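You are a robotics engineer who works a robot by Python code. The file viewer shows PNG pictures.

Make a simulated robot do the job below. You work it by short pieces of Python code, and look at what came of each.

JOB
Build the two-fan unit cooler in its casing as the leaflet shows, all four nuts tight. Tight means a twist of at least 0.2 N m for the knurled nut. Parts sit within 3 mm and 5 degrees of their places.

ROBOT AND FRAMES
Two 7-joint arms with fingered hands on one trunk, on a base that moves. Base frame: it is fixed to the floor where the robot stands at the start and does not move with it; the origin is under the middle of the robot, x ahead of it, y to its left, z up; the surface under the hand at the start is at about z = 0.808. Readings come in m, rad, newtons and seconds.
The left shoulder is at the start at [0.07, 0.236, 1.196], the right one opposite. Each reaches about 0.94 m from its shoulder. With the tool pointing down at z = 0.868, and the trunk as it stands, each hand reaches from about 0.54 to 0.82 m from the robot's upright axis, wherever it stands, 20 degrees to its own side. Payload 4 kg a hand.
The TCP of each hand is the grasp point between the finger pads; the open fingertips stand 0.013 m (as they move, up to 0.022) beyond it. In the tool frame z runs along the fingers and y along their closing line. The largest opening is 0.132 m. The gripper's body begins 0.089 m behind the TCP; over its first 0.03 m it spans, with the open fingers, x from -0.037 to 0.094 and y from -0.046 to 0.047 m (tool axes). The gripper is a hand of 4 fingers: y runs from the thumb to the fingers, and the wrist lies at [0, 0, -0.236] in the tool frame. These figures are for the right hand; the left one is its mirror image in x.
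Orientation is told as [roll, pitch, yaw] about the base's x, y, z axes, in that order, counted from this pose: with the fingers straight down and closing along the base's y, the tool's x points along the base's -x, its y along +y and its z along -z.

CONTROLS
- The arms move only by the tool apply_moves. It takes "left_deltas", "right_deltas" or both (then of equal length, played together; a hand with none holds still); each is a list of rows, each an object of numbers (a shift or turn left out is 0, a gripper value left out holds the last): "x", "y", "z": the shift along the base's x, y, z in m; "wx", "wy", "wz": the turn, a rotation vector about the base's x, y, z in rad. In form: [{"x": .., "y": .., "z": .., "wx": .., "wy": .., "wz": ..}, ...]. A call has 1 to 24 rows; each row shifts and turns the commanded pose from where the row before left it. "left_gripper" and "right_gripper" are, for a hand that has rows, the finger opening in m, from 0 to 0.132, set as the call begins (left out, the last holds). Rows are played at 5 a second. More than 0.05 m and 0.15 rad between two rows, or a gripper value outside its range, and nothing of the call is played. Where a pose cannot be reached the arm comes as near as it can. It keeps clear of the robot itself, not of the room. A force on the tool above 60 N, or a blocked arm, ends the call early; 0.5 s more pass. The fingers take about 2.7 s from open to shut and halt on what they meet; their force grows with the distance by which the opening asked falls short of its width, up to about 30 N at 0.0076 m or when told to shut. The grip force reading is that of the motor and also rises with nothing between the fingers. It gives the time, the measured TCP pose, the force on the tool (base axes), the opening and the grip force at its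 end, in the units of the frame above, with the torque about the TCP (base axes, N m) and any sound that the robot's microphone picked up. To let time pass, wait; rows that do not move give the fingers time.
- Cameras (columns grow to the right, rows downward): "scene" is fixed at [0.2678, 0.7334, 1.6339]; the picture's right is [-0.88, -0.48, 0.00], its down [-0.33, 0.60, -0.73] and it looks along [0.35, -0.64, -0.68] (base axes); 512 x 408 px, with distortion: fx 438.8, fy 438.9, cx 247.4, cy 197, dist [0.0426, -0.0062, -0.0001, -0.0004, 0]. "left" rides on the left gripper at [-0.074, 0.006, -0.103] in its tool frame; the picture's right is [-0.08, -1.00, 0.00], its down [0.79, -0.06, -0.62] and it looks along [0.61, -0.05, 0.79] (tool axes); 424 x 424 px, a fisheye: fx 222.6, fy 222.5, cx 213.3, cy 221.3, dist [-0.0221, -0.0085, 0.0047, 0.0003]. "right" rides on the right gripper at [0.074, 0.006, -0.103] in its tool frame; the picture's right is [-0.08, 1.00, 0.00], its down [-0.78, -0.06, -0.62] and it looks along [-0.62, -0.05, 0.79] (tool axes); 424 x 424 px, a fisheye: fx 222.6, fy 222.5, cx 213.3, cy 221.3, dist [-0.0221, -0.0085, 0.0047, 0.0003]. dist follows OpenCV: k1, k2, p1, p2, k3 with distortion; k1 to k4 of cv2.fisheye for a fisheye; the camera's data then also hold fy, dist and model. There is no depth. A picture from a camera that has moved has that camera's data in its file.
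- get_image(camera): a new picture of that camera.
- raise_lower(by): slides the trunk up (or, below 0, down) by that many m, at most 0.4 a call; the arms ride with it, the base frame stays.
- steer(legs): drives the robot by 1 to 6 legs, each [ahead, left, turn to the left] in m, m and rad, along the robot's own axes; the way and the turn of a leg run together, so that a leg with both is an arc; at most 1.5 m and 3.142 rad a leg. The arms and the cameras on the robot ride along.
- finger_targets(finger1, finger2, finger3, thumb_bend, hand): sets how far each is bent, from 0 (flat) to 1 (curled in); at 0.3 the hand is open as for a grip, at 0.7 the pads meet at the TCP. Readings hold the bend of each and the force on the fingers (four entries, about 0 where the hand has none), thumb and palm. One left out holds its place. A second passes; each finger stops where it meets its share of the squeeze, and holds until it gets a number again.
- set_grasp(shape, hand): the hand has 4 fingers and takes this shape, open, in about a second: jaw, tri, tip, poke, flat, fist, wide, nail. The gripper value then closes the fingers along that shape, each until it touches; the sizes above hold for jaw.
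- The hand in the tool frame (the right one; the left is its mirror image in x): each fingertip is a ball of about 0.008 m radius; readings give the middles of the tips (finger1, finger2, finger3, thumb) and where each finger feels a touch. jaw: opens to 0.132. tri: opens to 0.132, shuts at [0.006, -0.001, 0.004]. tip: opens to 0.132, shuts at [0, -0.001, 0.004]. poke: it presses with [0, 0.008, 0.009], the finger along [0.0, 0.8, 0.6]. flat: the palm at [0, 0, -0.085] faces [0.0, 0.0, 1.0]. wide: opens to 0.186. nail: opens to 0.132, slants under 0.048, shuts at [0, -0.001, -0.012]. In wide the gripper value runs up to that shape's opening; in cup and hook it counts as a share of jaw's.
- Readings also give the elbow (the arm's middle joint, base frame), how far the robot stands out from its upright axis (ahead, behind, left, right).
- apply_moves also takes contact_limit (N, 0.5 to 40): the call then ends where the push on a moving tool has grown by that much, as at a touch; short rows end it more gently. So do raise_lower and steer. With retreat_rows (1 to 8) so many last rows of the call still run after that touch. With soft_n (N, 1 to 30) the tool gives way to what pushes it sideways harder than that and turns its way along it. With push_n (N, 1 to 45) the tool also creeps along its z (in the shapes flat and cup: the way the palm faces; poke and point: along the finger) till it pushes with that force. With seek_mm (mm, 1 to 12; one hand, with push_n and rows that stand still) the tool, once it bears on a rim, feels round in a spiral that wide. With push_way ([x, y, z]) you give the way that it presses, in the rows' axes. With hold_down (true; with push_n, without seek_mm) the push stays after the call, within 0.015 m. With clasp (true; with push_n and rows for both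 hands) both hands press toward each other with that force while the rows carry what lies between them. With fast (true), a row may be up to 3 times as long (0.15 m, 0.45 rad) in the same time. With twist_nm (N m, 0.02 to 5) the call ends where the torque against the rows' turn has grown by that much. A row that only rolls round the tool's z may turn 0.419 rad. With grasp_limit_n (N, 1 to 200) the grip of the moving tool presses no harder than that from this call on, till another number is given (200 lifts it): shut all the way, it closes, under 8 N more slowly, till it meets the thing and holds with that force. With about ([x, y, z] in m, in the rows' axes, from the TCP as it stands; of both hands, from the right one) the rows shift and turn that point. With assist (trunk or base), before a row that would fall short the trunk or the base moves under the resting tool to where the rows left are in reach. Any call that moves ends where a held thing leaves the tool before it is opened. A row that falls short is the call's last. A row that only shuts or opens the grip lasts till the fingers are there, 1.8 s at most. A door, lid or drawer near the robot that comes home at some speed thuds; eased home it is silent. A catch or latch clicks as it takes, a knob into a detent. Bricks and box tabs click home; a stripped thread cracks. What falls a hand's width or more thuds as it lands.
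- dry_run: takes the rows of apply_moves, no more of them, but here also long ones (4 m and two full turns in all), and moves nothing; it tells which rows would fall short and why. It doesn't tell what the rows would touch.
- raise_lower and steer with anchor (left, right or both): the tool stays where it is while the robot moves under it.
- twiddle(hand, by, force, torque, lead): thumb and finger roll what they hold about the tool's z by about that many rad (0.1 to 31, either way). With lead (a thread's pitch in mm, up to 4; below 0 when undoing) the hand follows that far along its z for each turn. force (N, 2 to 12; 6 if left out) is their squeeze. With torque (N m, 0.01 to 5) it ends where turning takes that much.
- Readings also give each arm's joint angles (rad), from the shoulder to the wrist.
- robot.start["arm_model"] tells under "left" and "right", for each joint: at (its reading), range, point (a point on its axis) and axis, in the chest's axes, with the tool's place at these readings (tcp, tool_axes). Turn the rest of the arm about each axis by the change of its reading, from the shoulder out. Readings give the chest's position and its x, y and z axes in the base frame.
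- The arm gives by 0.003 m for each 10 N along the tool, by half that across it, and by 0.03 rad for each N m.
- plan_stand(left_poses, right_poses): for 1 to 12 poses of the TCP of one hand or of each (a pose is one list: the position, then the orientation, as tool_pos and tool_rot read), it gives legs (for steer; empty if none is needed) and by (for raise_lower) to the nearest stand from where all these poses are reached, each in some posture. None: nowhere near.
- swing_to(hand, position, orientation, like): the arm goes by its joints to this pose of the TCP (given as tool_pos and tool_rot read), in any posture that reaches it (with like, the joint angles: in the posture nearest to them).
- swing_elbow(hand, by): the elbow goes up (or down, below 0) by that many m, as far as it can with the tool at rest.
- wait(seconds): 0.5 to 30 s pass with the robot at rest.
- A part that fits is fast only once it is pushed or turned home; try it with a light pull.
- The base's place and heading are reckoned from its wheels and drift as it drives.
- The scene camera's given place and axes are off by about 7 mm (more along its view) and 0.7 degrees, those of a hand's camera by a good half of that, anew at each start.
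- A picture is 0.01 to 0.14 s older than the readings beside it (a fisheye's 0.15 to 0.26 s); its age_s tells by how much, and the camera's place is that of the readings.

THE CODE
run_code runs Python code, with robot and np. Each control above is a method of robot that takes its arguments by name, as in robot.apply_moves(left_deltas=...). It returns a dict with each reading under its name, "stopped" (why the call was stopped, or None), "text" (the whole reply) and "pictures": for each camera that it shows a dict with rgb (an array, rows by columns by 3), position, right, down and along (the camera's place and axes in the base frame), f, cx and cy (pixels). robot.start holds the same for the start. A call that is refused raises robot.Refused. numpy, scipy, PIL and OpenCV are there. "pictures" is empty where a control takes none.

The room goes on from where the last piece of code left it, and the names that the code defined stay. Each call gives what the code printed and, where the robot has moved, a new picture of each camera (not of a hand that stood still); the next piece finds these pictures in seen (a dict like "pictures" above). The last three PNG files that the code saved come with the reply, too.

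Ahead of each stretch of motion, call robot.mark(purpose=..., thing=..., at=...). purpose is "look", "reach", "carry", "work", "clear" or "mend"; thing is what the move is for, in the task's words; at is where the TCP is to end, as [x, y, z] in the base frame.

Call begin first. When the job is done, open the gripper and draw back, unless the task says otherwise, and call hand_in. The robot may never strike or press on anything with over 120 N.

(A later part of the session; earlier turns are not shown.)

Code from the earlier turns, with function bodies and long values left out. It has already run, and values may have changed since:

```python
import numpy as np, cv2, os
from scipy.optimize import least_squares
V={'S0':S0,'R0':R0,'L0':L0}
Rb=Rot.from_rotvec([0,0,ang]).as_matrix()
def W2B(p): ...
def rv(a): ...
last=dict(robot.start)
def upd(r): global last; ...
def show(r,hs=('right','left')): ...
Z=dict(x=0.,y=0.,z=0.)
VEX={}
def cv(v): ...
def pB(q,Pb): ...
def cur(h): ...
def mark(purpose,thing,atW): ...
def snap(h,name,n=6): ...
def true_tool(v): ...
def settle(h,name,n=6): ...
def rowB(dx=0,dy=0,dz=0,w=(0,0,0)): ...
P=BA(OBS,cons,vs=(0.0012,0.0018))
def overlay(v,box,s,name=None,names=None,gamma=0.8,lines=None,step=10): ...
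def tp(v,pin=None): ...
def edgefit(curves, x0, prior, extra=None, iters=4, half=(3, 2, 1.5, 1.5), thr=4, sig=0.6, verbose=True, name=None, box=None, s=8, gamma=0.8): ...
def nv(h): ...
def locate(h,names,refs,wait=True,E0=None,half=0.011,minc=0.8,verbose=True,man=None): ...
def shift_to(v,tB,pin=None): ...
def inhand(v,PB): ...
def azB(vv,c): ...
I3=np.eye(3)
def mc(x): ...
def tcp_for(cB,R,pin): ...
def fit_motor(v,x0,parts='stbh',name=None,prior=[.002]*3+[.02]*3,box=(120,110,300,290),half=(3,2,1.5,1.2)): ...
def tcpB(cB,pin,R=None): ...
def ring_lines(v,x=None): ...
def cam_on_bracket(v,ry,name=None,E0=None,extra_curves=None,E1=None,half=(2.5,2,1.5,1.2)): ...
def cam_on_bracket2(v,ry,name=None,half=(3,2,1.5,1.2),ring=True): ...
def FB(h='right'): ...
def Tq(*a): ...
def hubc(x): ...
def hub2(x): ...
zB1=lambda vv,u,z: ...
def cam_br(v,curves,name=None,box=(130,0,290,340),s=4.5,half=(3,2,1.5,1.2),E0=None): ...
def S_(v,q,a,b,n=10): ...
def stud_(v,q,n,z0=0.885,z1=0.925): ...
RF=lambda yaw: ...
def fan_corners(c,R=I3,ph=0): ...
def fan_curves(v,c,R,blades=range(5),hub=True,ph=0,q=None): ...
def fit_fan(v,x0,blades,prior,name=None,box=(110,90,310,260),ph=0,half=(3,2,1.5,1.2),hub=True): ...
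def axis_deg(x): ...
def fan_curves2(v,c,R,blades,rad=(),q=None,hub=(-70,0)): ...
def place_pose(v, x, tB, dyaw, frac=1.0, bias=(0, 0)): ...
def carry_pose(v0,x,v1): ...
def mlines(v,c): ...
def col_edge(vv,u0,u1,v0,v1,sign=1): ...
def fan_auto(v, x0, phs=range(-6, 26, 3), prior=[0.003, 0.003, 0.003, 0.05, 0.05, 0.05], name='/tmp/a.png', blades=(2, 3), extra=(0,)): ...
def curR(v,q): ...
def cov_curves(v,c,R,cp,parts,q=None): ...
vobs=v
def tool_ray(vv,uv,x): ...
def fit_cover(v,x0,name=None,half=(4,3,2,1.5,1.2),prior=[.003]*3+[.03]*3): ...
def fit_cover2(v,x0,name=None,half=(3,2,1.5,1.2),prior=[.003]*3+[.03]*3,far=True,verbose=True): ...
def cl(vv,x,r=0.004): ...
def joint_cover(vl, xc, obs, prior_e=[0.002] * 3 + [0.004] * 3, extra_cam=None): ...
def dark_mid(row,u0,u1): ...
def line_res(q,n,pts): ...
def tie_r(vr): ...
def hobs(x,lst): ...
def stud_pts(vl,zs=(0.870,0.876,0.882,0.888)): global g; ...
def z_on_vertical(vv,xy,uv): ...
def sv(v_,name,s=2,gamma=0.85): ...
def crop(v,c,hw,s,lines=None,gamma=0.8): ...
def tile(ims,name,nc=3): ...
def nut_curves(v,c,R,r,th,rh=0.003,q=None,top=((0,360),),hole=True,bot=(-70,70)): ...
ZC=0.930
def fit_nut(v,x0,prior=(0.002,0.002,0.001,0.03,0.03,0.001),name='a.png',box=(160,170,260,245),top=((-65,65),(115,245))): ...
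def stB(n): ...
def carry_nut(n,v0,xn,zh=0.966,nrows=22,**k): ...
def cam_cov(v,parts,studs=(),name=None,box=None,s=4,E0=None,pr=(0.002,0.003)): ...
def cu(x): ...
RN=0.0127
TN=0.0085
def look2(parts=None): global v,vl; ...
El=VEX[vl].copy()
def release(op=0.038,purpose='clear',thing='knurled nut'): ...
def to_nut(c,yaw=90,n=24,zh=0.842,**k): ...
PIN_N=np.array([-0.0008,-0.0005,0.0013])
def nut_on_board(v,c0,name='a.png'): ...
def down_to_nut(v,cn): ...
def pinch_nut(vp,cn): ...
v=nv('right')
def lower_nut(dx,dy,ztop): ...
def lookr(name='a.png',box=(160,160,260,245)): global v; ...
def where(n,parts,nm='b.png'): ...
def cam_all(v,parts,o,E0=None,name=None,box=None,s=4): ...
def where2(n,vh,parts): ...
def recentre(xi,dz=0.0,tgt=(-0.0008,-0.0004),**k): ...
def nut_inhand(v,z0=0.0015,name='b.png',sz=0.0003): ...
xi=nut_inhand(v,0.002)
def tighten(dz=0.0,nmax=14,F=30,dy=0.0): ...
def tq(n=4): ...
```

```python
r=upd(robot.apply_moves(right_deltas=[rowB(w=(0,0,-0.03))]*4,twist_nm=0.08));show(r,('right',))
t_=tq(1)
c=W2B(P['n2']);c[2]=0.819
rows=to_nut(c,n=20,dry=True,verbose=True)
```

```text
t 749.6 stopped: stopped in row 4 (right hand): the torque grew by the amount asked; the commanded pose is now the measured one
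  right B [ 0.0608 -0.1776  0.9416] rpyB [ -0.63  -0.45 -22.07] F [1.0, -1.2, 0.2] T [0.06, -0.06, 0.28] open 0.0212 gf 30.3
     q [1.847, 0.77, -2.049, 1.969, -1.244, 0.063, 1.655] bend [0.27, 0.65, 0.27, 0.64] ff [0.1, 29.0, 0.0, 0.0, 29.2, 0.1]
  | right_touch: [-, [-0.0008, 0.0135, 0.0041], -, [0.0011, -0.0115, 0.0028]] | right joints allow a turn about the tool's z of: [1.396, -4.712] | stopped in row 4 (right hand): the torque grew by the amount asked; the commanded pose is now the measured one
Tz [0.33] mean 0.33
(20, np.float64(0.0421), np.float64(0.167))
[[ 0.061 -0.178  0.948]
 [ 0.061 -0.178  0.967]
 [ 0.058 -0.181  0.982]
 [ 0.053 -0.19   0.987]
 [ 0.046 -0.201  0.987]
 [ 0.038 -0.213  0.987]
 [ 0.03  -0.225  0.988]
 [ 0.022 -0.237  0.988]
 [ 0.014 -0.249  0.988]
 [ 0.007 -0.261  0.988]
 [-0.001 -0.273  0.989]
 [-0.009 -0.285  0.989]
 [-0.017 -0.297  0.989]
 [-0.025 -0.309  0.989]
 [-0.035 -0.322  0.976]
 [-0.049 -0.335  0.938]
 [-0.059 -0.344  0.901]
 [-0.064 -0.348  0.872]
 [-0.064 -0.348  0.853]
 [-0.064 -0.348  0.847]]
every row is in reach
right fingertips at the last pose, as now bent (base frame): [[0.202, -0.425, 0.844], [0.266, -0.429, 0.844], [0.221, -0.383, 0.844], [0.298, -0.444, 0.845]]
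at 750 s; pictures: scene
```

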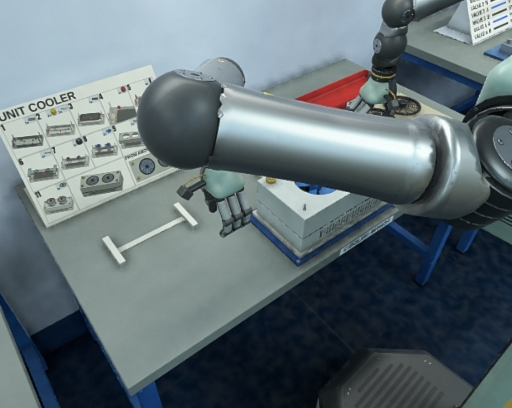

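```python
release(0.036)
if max(last['right_finger forces'])<2.5:
    r=to_nut(c,n=24)
    v=locate('right',['n3','bdFL','bdBL','bsBR','bsFR','g1'],refs=('R105','R45','R44','R115',vobs),E0=VEX['R105'])
    overlay(v,(0,0,424,424),2.2,'b.png',names=['n2','n3','g1','g2','bdFL','bdBL','bsBR','bsFR'])
    cn=nut_on_board(v,c);print(cn,shift_to(v,cn,PIN_N))
```

```text
t 752.0 stopped: None
  right B [ 0.0583 -0.1786  0.9432] rpyB [ -0.65  -0.51 -22.77] F [0.0, 0.4, -0.3] T [0.02, -0.03, -0.02] open 0.0364 gf 0.0
     q [1.847, 0.77, -2.047, 1.969, -1.246, 0.063, 1.667] bend [0.02, 0.59, 0.04, 0.6] ff [0.0, 0.0, 0.0, 0.0, 0.1, 0.0]
  | left_mean force: [0.02, -0.02, 0.12] | right_mean force: [0.39, -0.22, 0.01] | right joints allow a turn about the tool's z of: [1.396, -4.712]
(24, np.float64(0.0347), np.float64(0.14))
t 757.7 stopped: None
  right B [-0.0609 -0.348   0.847 ] rpyB [ 0.03 -0.3  90.02] F [-0.8, -0.4, 0.4] T [-0.02, 0.02, -0.02] open 0.0363 gf 0.1
     q [1.667, 1.396, -2.154, 2.166, -1.141, -0.251, -0.759] bend [0.02, 0.59, 0.01, 0.6] ff [0.1, 0.1, 0.1, 0.1, 0.1, 0.0]
  | right joints allow a turn about the tool's z of: [3.665, -2.269]
R131 pnp [-2.7  2.3 -1.5 -4.4 -1.3 -1.5] sd [0.6 1.1 0.9 2.9 2.4 2.3] res [[0.0, 0.9], [-0.2, 0.0], [0.1, -1.7]]
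  used ['bdFL', 'bdBL', 'bsFR']
R131 pinch B [-0.0629 -0.3478  0.841 ] rpy [-0.15 -0.11 89.96]
x [ -62.9 -347.7] sd [0.1 0.1]
 per curve (n,mean,rms) [(36, -0.03, 0.27), (16, 0.04, 0.35), (14, 0.18, 0.26)]
[-0.0629 -0.3477  0.819 ] [ 0.0003 -0.0014 -0.0252]
at 758 s; pictures: scene, right, b.png, a.png
```

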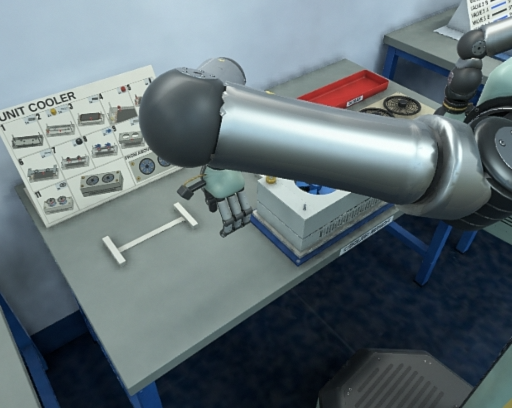

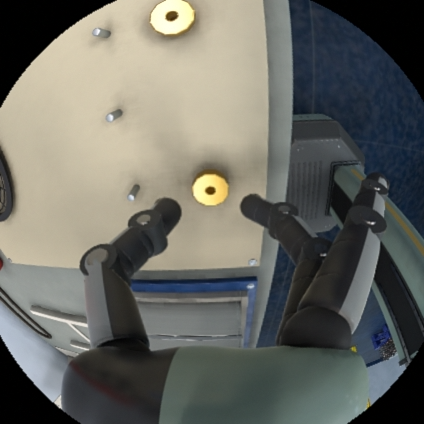

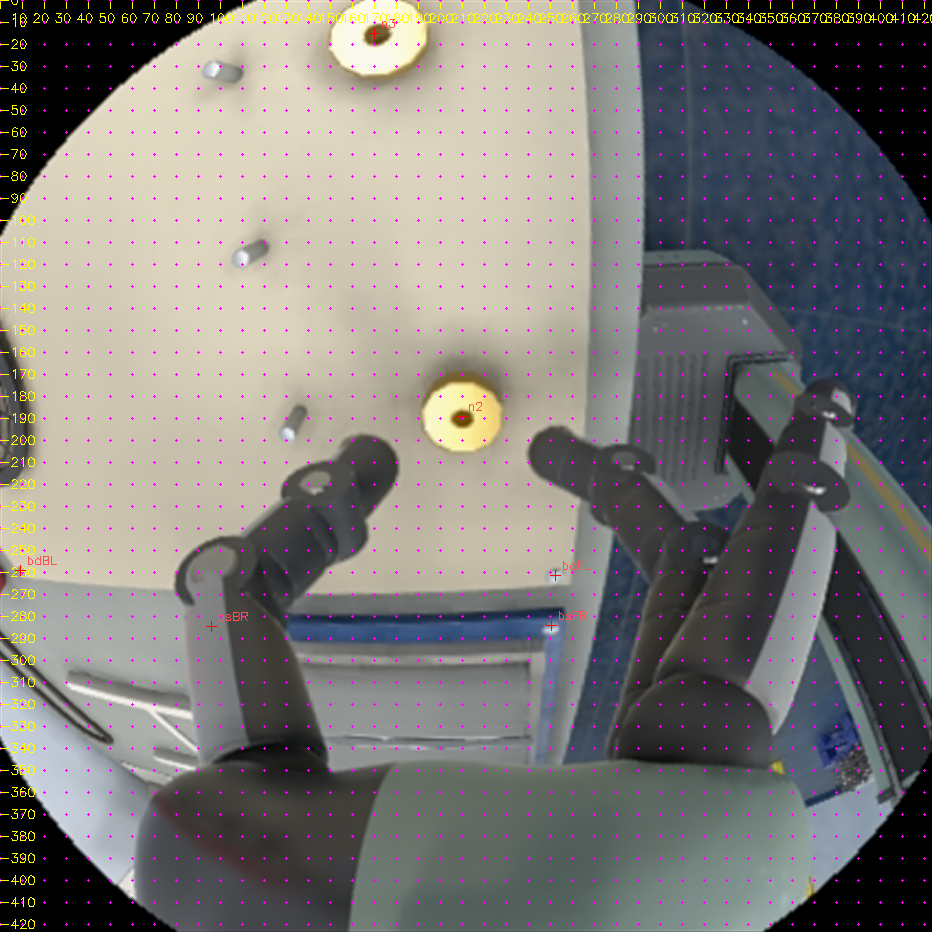

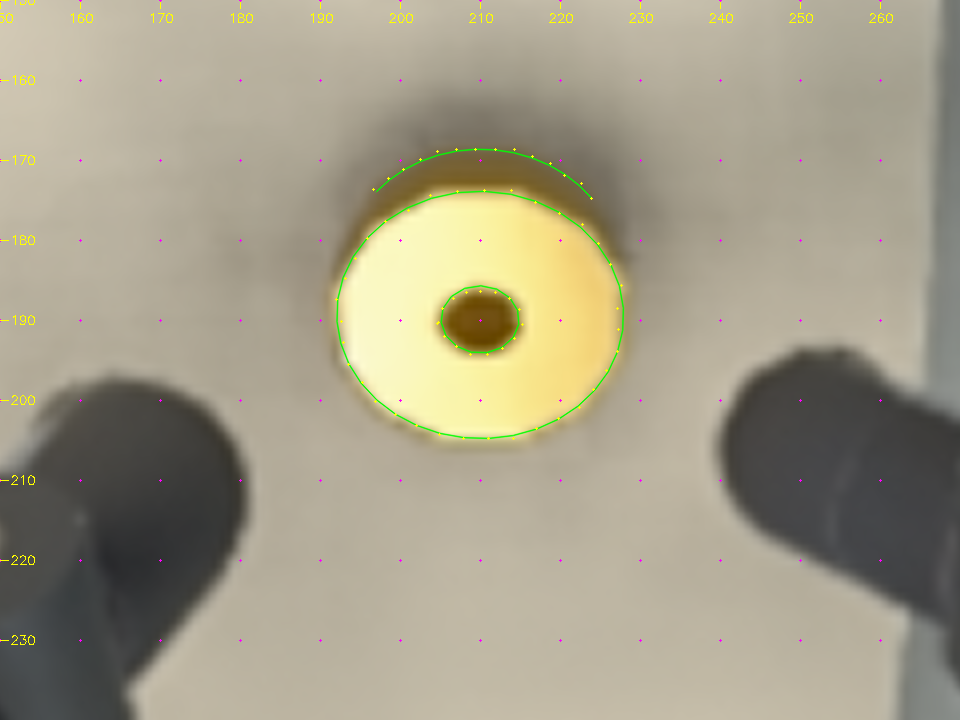

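```python
def down_to_nut(v,cn,dz):
    d=shift_to(v,cn,PIN_N);print('shift',d.round(4))
    assert np.hypot(d[0],d[1])<0.007 and abs(d[2]-dz)<0.003
    rows=[rowB(d[0]*0.6,d[1]*0.6,-0.005),rowB(d[0]*0.4,d[1]*0.4,-0.005),rowB(dz=-0.005),rowB(dz=-0.004)];rem=dz+0.019
    rows+=[rowB(dz=rem*0.45),rowB(dz=rem*0.33),rowB(dz=rem*0.22)]
    r=upd(robot.apply_moves(right_deltas=rows,contact_limit=3));show(r,('right',))
down_to_nut(v,cn,-0.024)
lookr();xi=nut_inhand(v,0.0013)
```

```text
shift [ 0.0003 -0.0014 -0.0252]
t 759.8 stopped: None
  right B [-0.061  -0.3493  0.8226] rpyB [-0.03 -0.16 90.  ] F [-0.7, -0.3, 0.6] T [-0.04, 0.01, -0.01] open 0.0363 gf 0.0
     q [1.606, 1.367, -2.173, 2.121, -1.063, -0.278, -0.789] bend [0.02, 0.59, 0.01, 0.6] ff [0.1, 0.0, 0.1, 0.0, 0.4, 0.1]
  | right_touch: [-, -, -, [0.0058, -0.0306, 0.0161]] | right joints allow a turn about the tool's z of: [3.665, -2.269]
[-0.41 -0.21  0.03] [0.04, 0.0, 0.0] [0.0, 0.1, 0.1, 0.0, 0.1, 0.0]
x [-0.  -0.6  1.7] sd [0.3 0.1 0.5]
 per curve (n,mean,rms) [(14, -0.17, 0.3), (14, -0.33, 0.44), (14, -0.04, 0.24)]
at 760 s; pictures: scene, right, a.png, b.png
```

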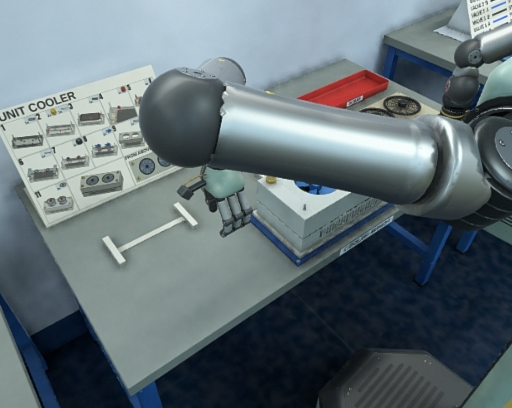

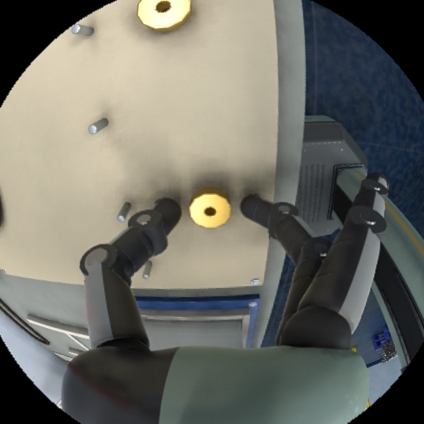

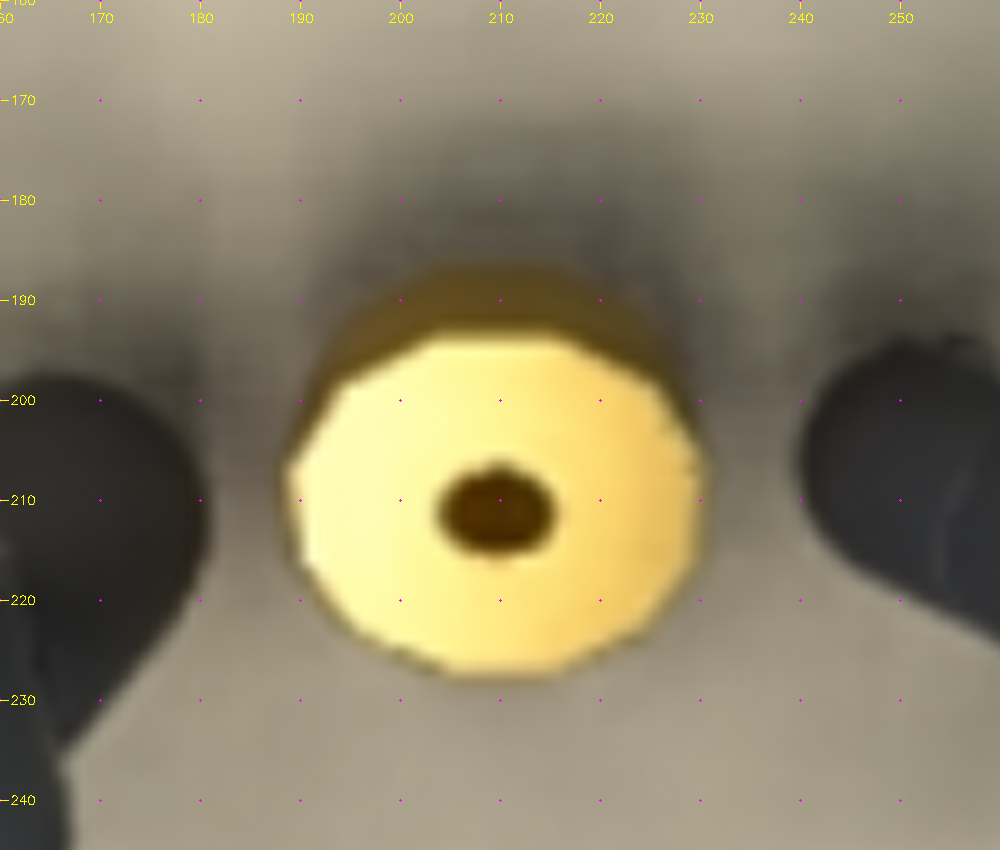

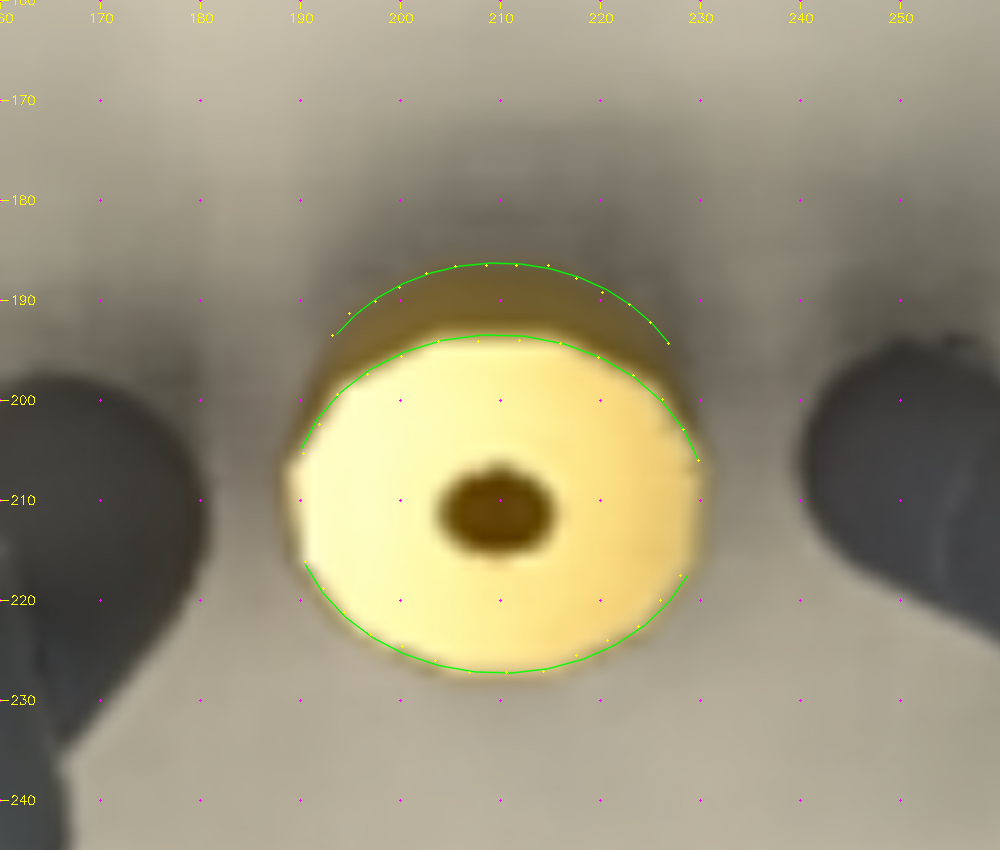

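```python
p_,R_=true_tool(v);cn2=W2B(p_+R_@xi)
v0,xn=pinch_nut(v,cn2)
rows=carry_nut('FL',v0,xn,nrows=24,dry=True,verbose=True)
```

```text
t 762.0 stopped: None
  right B [-0.0611 -0.3493  0.8226] rpyB [-0.04 -0.17 89.99] F [-0.3, -0.3, 0.6] T [0.02, 0.0, 0.02] open 0.0184 gf 6.4
     q [1.606, 1.367, -2.173, 2.121, -1.063, -0.278, -0.789] bend [0.14, 0.64, 0.15, 0.65] ff [0.1, 7.2, 0.0, 0.1, 6.9, 0.0]
  | left_mean force: [-0.05, 0.09, -0.02] | right_mean force: [0.16, -0.14, 0.71] | right_touch: [-, [0.001, 0.0133, 0.006], -, [-0.0013, -0.0122, 0.0037]] | right joints allow a turn about the tool's z of: [3.665, -2.269]
x [ -64.4 -348.2  818.5  -13.9  -28.8    0. ] sd [ 0.1  0.4  0.6 14.6 21.6  1. ]
 per curve (n,mean,rms) [(13, 0.04, 0.27), (13, -0.24, 0.37), (16, 0.16, 0.29), (13, -0.16, 0.32)]
  nut top [-0.0644 -0.3482  0.8185] tilt deg [-0.8 -1.7] in hand [-0.5  0.3  2.4]
(24, np.float64(0.0353), np.float64(0.001))
[[-0.061 -0.349  0.826]
 [-0.061 -0.349  0.838]
 [-0.06  -0.347  0.856]
 [-0.059 -0.342  0.879]
 [-0.057 -0.334  0.907]
 [-0.055 -0.324  0.938]
 [-0.052 -0.311  0.968]
 [-0.052 -0.286  0.983]
 [-0.052 -0.252  0.985]
 [-0.053 -0.217  0.985]
 [-0.053 -0.182  0.985]
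 [-0.054 -0.146  0.985]
 [-0.055 -0.111  0.986]
 [-0.055 -0.076  0.986]
 [-0.056 -0.041  0.986]
 [-0.057 -0.005  0.986]
 [-0.058  0.03   0.987]
 [-0.058  0.065  0.987]
 [-0.059  0.098  0.987]
 [-0.059  0.127  0.987]
 [-0.06   0.15   0.983]
 [-0.06   0.166  0.978]
 [-0.06   0.175  0.971]
 [-0.06   0.178  0.968]]
every row is in reach
right fingertips at the last pose, as now bent (base frame): [[0.411, 0.057, 0.97], [0.485, 0.049, 0.963], [0.43, 0.099, 0.97], [0.52, 0.034, 0.964]]
at 762 s; pictures: scene, right, a.png
```

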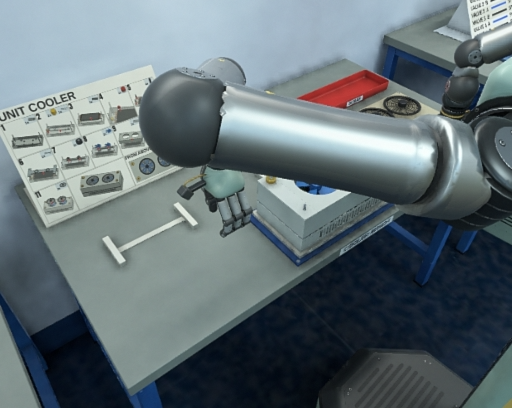

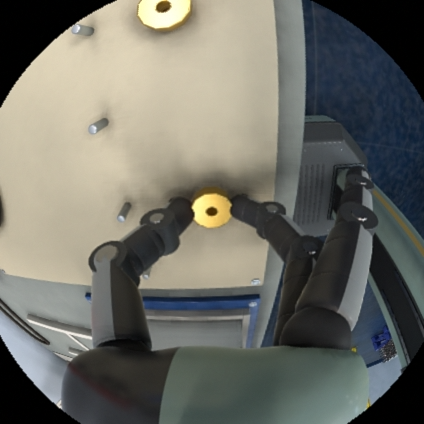

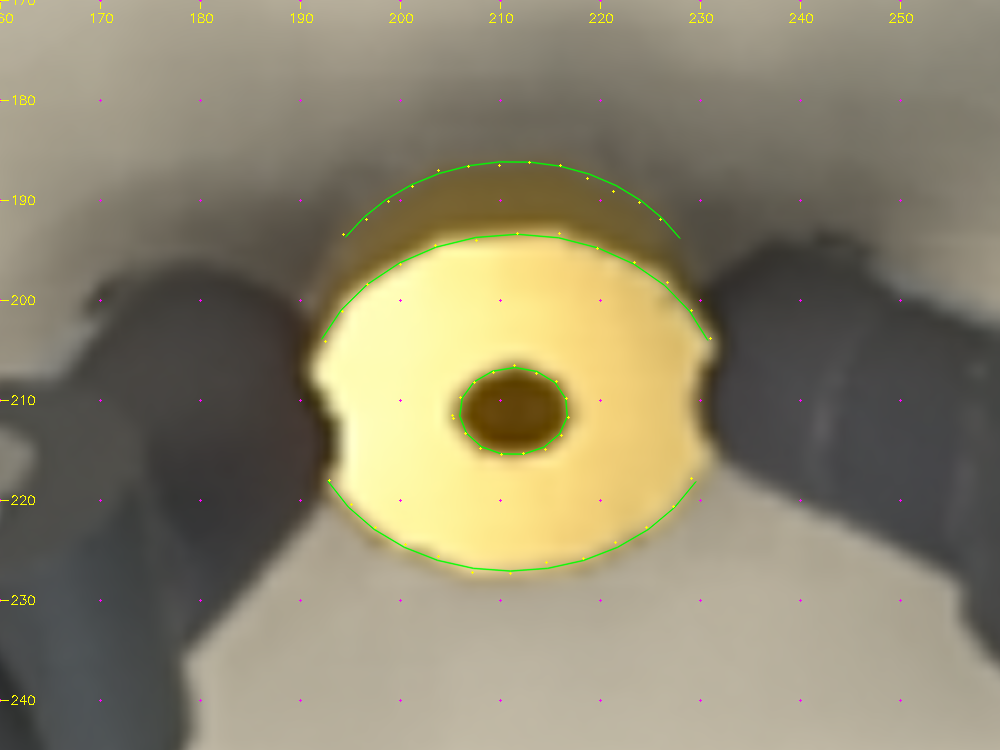

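```python
r=carry_nut('FL',v0,xn,nrows=24)
vl=nv('left');settle('left',vl);VEX[vl]=El.copy()
v=nv('right');snap('right',v);VEX[v]=VEX['R108'].copy()
PL=[('side',1,0.05,0.15),('side',-1,0.02,0.19),('end',1,0.0,0.02),('hole',1,-20,200,40)]
cam_cov(v,PL,name='c.png',box=(20,0,300,230),s=4);tp(v)
cam_cov(vl,[('side',1,0.14,0.195),('side',-1,0.14,0.195),('end',1,-0.08,0.08),('hole',1,10,90,8)],studs=[('FL',0.933,0.943)],name='b.png',box=(120,280,280,345),s=8)
def joint_nut(v,vl,n):
    qr,ql=cv(v),cv(vl);x0=carry_pose(v0,xn,v);x0[3:]=0
    def cu(x):
        R=rv(x[3:6]);return nut_curves(v,x[:3],R,RN,TN,0.0034,q=qr,top=((-65,65),(115,245)),bot=(-60,60))+nut_curves(vl,x[:3],R,RN,TN,q=ql,top=((-70,70),),hole=False,bot=(-75,75))
    u=pB(ql,x0[None,:3])[0].astype(int)
    x=edgefit(cu,x0,[0.002,0.002,0.002,0.03,0.03,0.001],name='a.png',box={v:(180,170,240,235),vl:(u[0]-26,u[1]-36,u[0]+26,u[1]+12)},s=14,half=(2.5,1.5,1.2,1.2))
    print(np.degrees(x[3:5]),inhand(v,x[:3]),'OFF',((x[:3]-stB(n))*1000).round(1),'foot',pB(qr,np.array([[*stB(n)[:2],ZC]])));return x
x=joint_nut(v,vl,'FL')
```

```text
(24, np.float64(0.0353), np.float64(0.001))
t 767.9 stopped: None
  right B [-0.0582  0.1783  0.9662] rpyB [ 0.04  0.01 90.06] F [0.3, -0.5, 0.3] T [0.03, 0.03, 0.0] open 0.0183 gf 7.0
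     q [1.82, -0.176, -1.843, 1.648, -1.236, 0.218, 0.361] bend [0.26, 0.64, 0.24, 0.64] ff [0.0, 6.6, 0.0, 0.0, 6.6, 0.0]
  | right_touch: [-, [0.0013, 0.0131, 0.0048], -, [-0.001, -0.0108, 0.0042]] | right joints allow a turn about the tool's z of: [2.618, -2.793]
x [-2.5 -1.1  1.7  2.8 -4.3 -3.5] sd [0.4 0.4 0.4 2.3 2.8 2.3]
 per curve (n,mean,rms) [(10, -0.01, 0.11), (12, -0.21, 0.53), (12, 0.15, 0.36), (40, 0.02, 0.19)]
R134 pinch B [-0.0586  0.1761  0.9638] rpy [-0.1  -0.23 89.83]
x [-1.7 -1.1  0.  -0.8 -7.2  2.3] sd [1.  0.7 0.8 2.6 3.4 2.8]
 per curve (n,mean,rms) [(12, -0.0, 0.36), (12, -0.2, 0.27), (10, -0.21, 0.35), (8, -0.08, 0.23), (8, -0.27, 0.35), (8, -0.04, 0.18)]
x [-59.8 177.2 966.3 -30.5 -48.4   0. ] sd [ 0.1  0.1  0.2 14.5 18.5  1. ]
 per curve (n,mean,rms) [(13, 0.06, 0.28), (12, -0.1, 0.34), (16, -0.03, 0.21), (14, 0.08, 0.41), (12, 0.06, 0.15), (14, -0.08, 0.41)]
[-1.7486 -2.774 ] [-0.0004  0.0004  0.002 ] OFF [ 0.5 -1.6 21.9] foot [[212.6921 184.6828]]
at 768 s; pictures: scene, right, c.png, b.png, a.png
```

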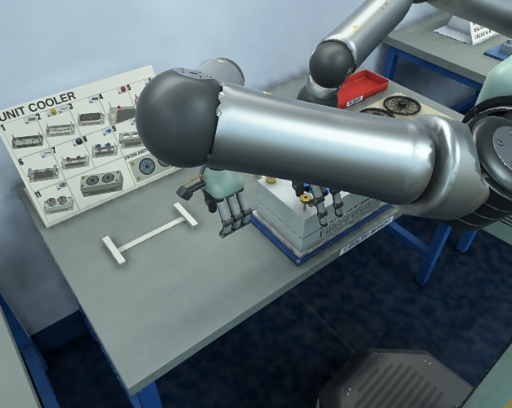

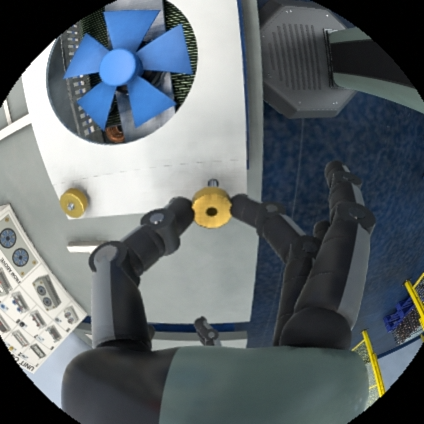

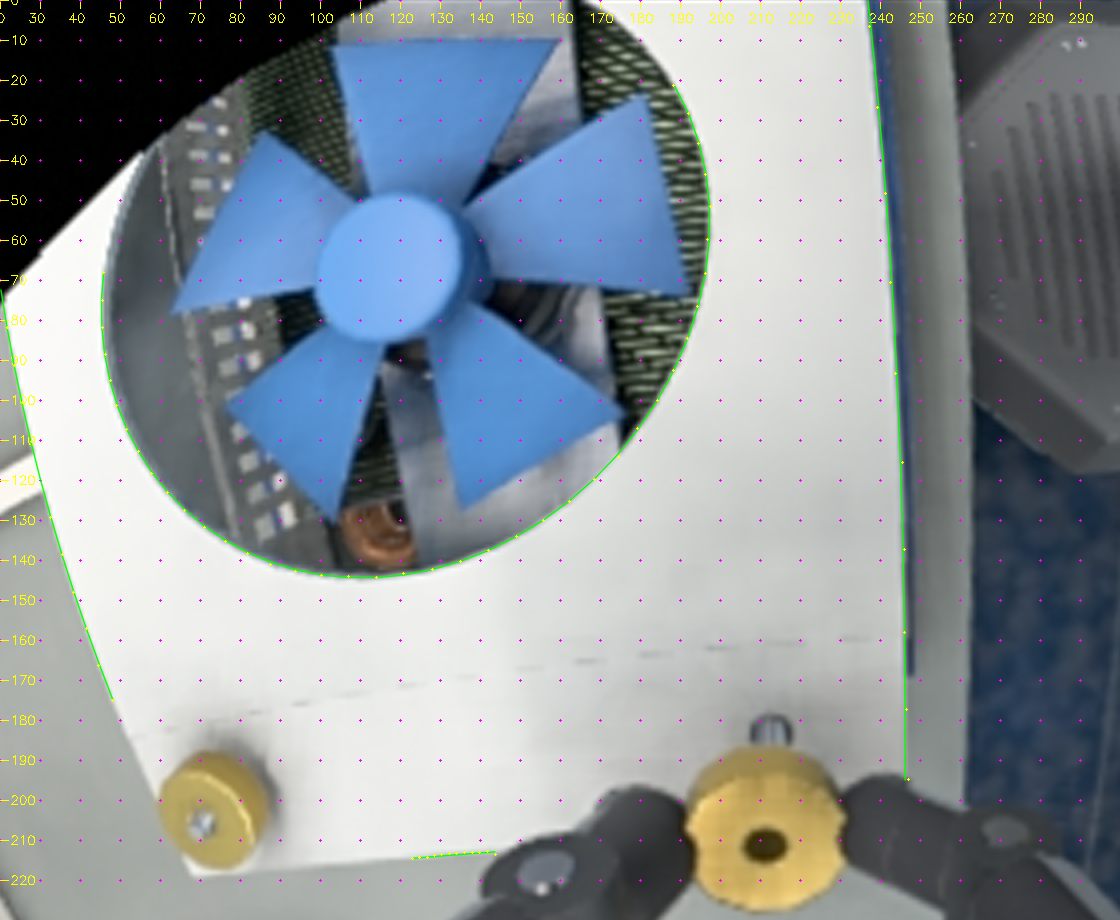

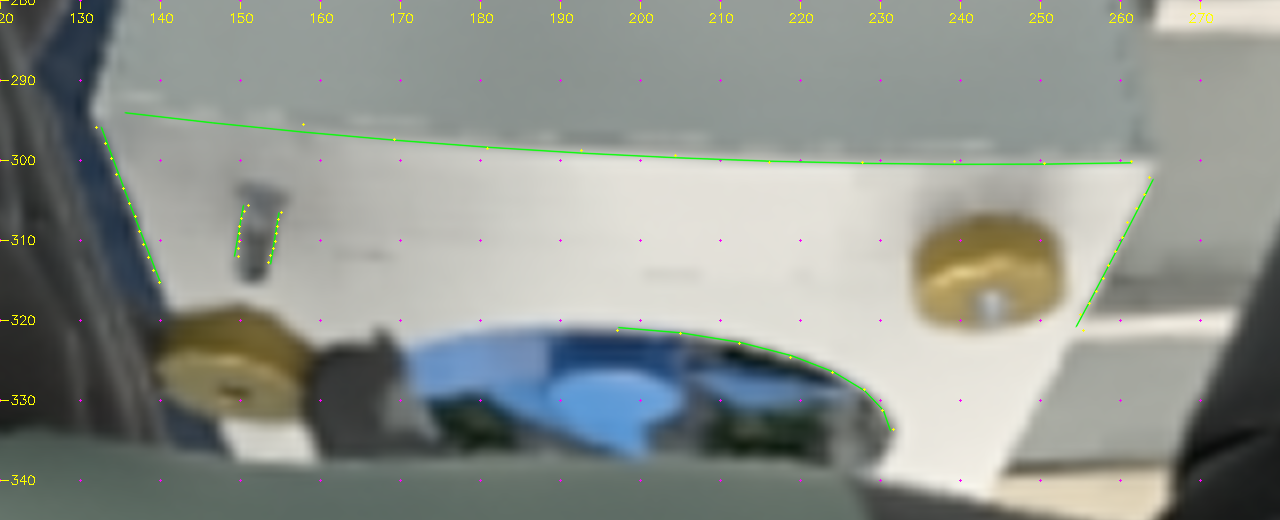

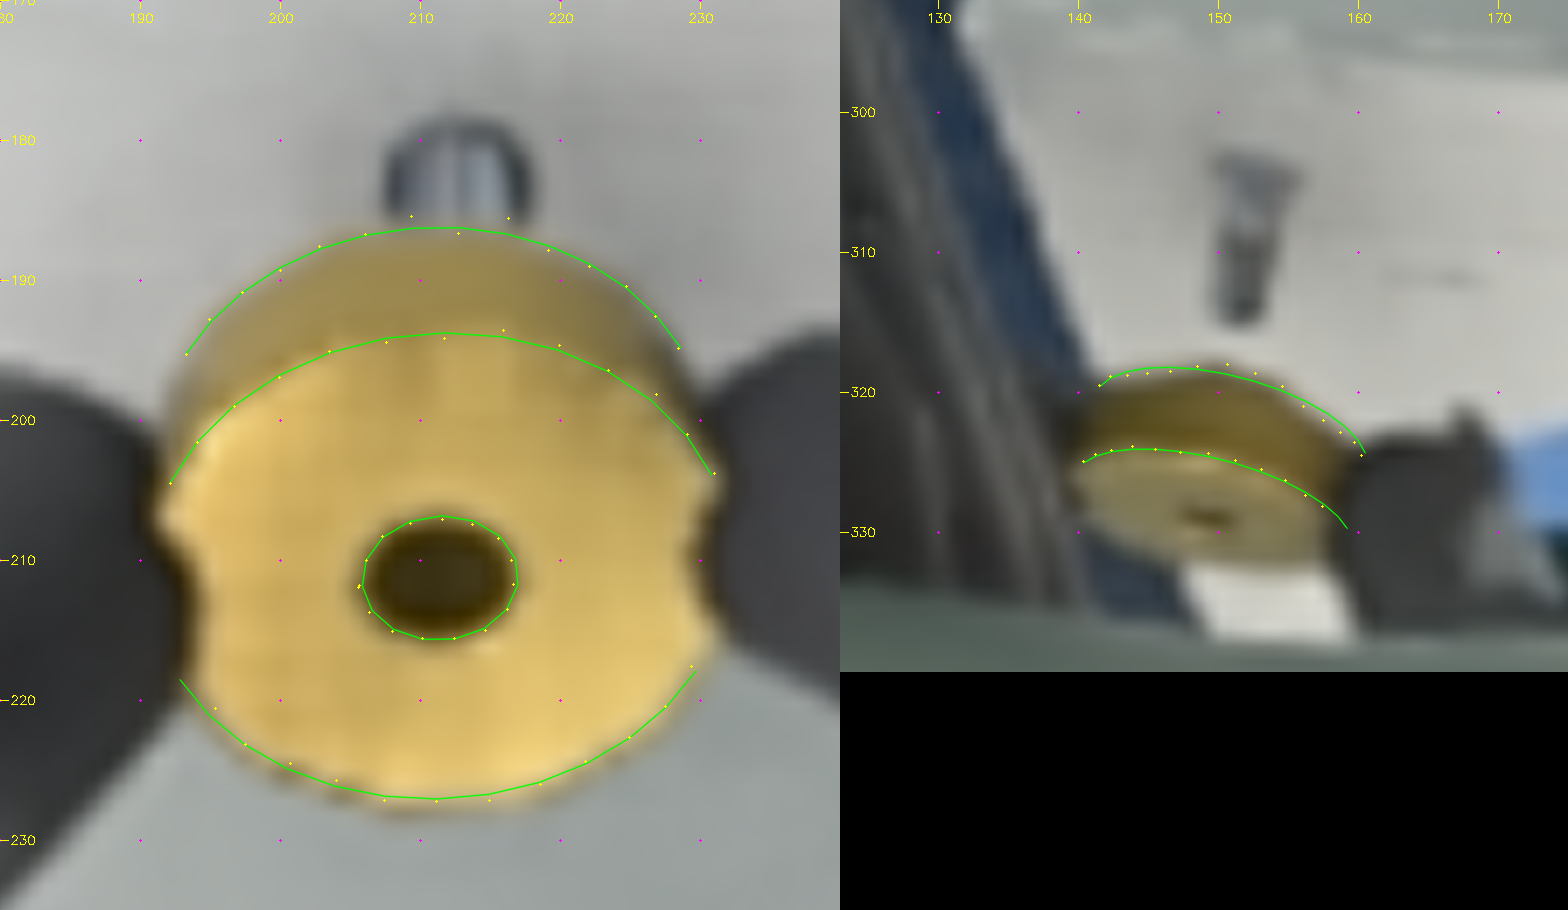

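```python
def lower_nut(dx,dy,ztop,cl=4):
    tot=ztop-0.9448
    p,R=cur('right');mark('carry','knurled nut',p+Rb@np.array([dx,dy,-tot]))
    rows=[rowB(dx*0.7,dy*0.7,-0.002),rowB(dx*0.3,dy*0.3,-0.003),rowB(dz=-0.003)]+[rowB(dz=-0.0015)]*3+[rowB(dz=-0.002)]*3
    rem=tot-0.0185;n=int(np.ceil(rem/0.001));rows+=[rowB(dz=-rem/n)]*n
    r=upd(robot.apply_moves(right_deltas=rows,contact_limit=cl));show(r,('right',));print('went',(W2B(cur('right')[0])-W2B(p)).round(4))
vh=v;lower_nut(-0.0009,0.0009,x[2]);lookr()
```

```text
t 771.1 stopped: None
  right B [-0.0595  0.1775  0.947 ] rpyB [ 0.05  0.09 90.05] F [-1.0, -1.4, 0.7] T [0.0, -0.01, -0.01] open 0.0186 gf 6.9
     q [1.792, -0.192, -1.887, 1.634, -1.199, 0.194, 0.361] bend [0.27, 0.64, 0.26, 0.65] ff [0.0, 7.5, 0.0, 0.0, 6.8, 0.0]
  | right_touch: [-, [0.0011, 0.0114, 0.0051], -, [-0.0008, -0.0116, 0.0038]] | right joints allow a turn about the tool's z of: [2.618, -2.618]
went [-0.0013 -0.0008 -0.0193]
[-1.04 -1.16  1.67] [-0.02, 0.0, 0.0] [0.0, 7.7, 0.0, 0.1, 6.5, 0.0]
at 772 s; pictures: scene, right, a.png
```

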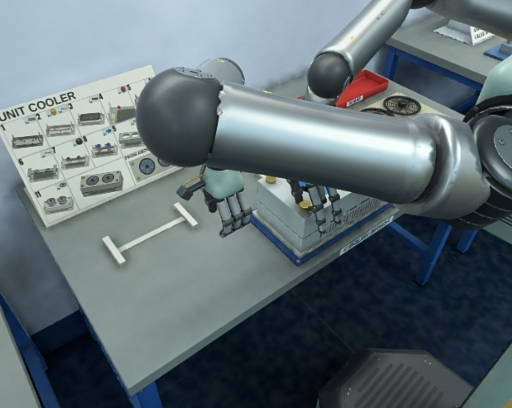

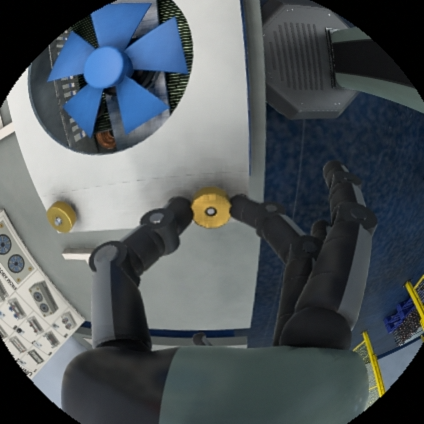

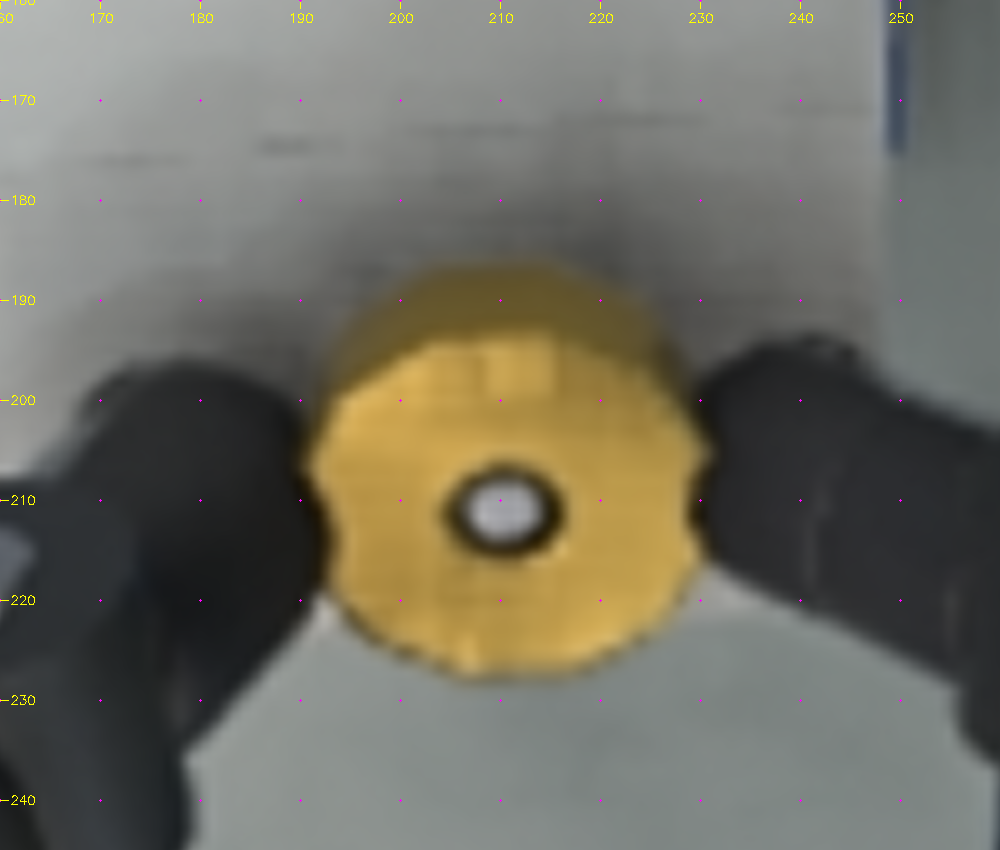

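```python
p,R=cur('right');mark('work','knurled nut',p+np.array([0,0,-0.004]))
r=upd(robot.twiddle(hand='right',by=31,lead=1.0,torque=0.15,force=8));show(r,('right',))
lookr()
```

```text
t 832.5 stopped: None
  right B [-0.0607  0.1778  0.9449] rpyB [  0.07   0.42 -40.29] F [-0.3, 0.5, -0.6] T [-0.01, 0.0, -0.01] open 0.029 gf 0.2
     q [1.576, -0.147, -1.674, 1.581, -1.459, 0.003, 2.536] bend [0.04, 0.62, 0.02, 0.61] ff [0.1, 0.0, 0.0, 0.0, 0.1, 0.0]
  | left_mean force: [-0.06, 0.13, 0.04] | right_mean force: [-0.5, -0.05, -0.21] | fingers rolled: 14.835 | strokes: 8
[-0.31 -0.37  0.42] [-0.01, 0.0, 0.01] [0.0, 0.0, 0.0, 0.1, 0.0, 0.1]
at 833 s; pictures: scene, right, a.png
```

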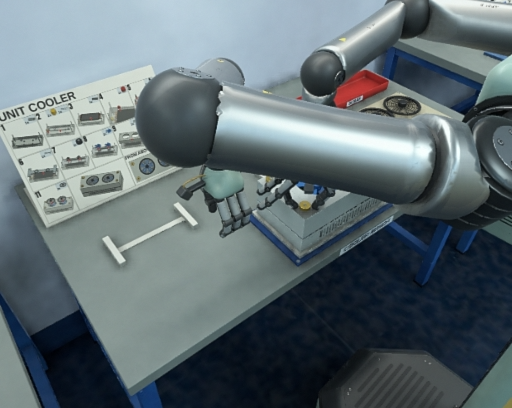

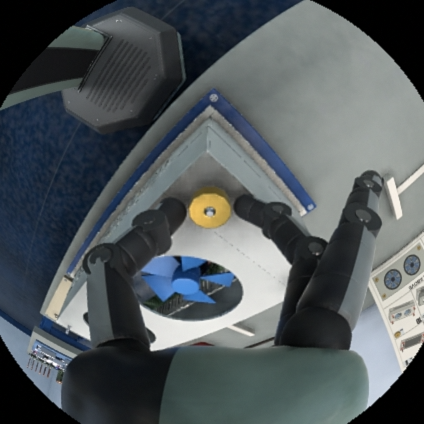

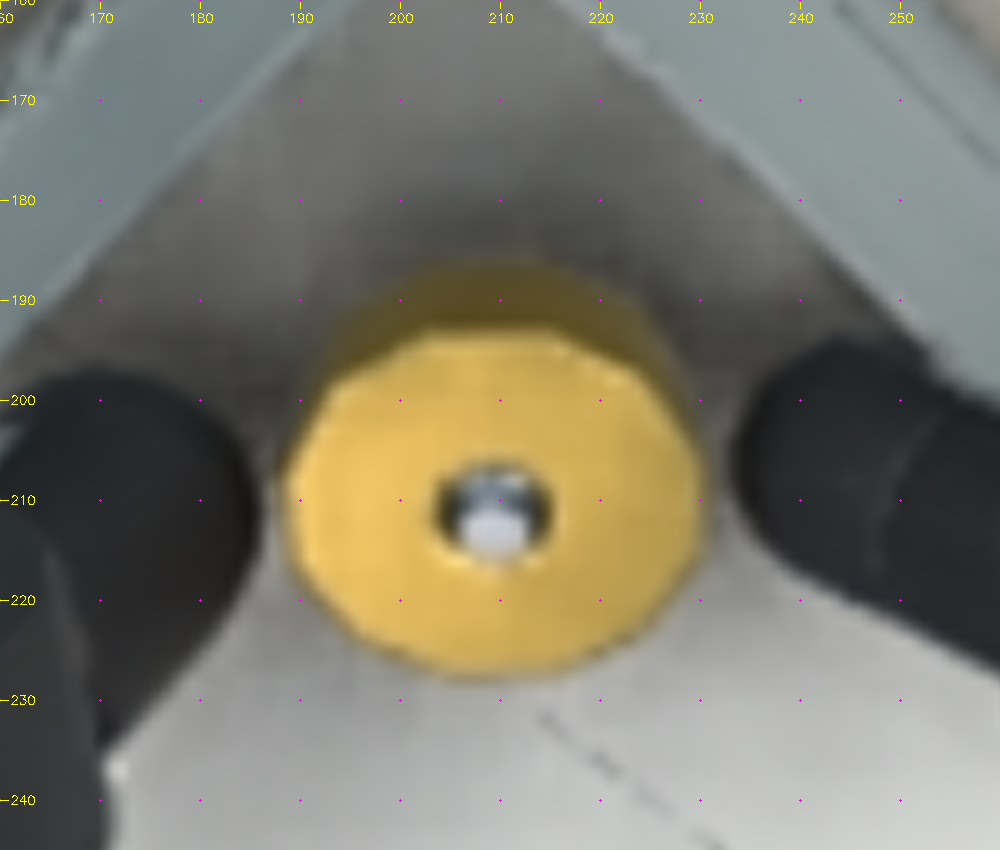

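```python
r=upd(robot.twiddle(hand='right',by=20,lead=1.0,torque=0.15,force=8));show(r,('right',))
lookr();xi=nut_inhand(v,0.0016)
```

```text
t 900.9 stopped: None
  right B [-0.0606  0.1663  0.9438] rpyB [ 0.79  0.79 62.77] F [0.7, 0.6, 1.1] T [-0.01, -0.06, -0.02] open 0.0291 gf 0.0
     q [1.581, -0.127, -1.676, 1.604, -1.464, 0.023, 0.74] bend [0.02, 0.61, 0.0, 0.61] ff [0.0, 0.1, 0.1, 0.0, 0.0, 0.0]
  | left_mean force: [0.13, 0.06, -0.01] | right_mean force: [-2.75, -2.1, 0.7] | fingers rolled: 10.751 | strokes: 7
[0.33 0.43 0.96] [-0.07, -0.06, 0.02] [0.0, 0.0, 0.1, 0.0, 0.0, 0.0]
x [-11.5   2.2   1.5] sd [0.2 0.1 0.3]
 per curve (n,mean,rms) [(14, -0.0, 0.47), (13, 0.2, 0.58), (14, 0.06, 0.31)]
at 901 s; pictures: scene, right, a.png, b.png
```

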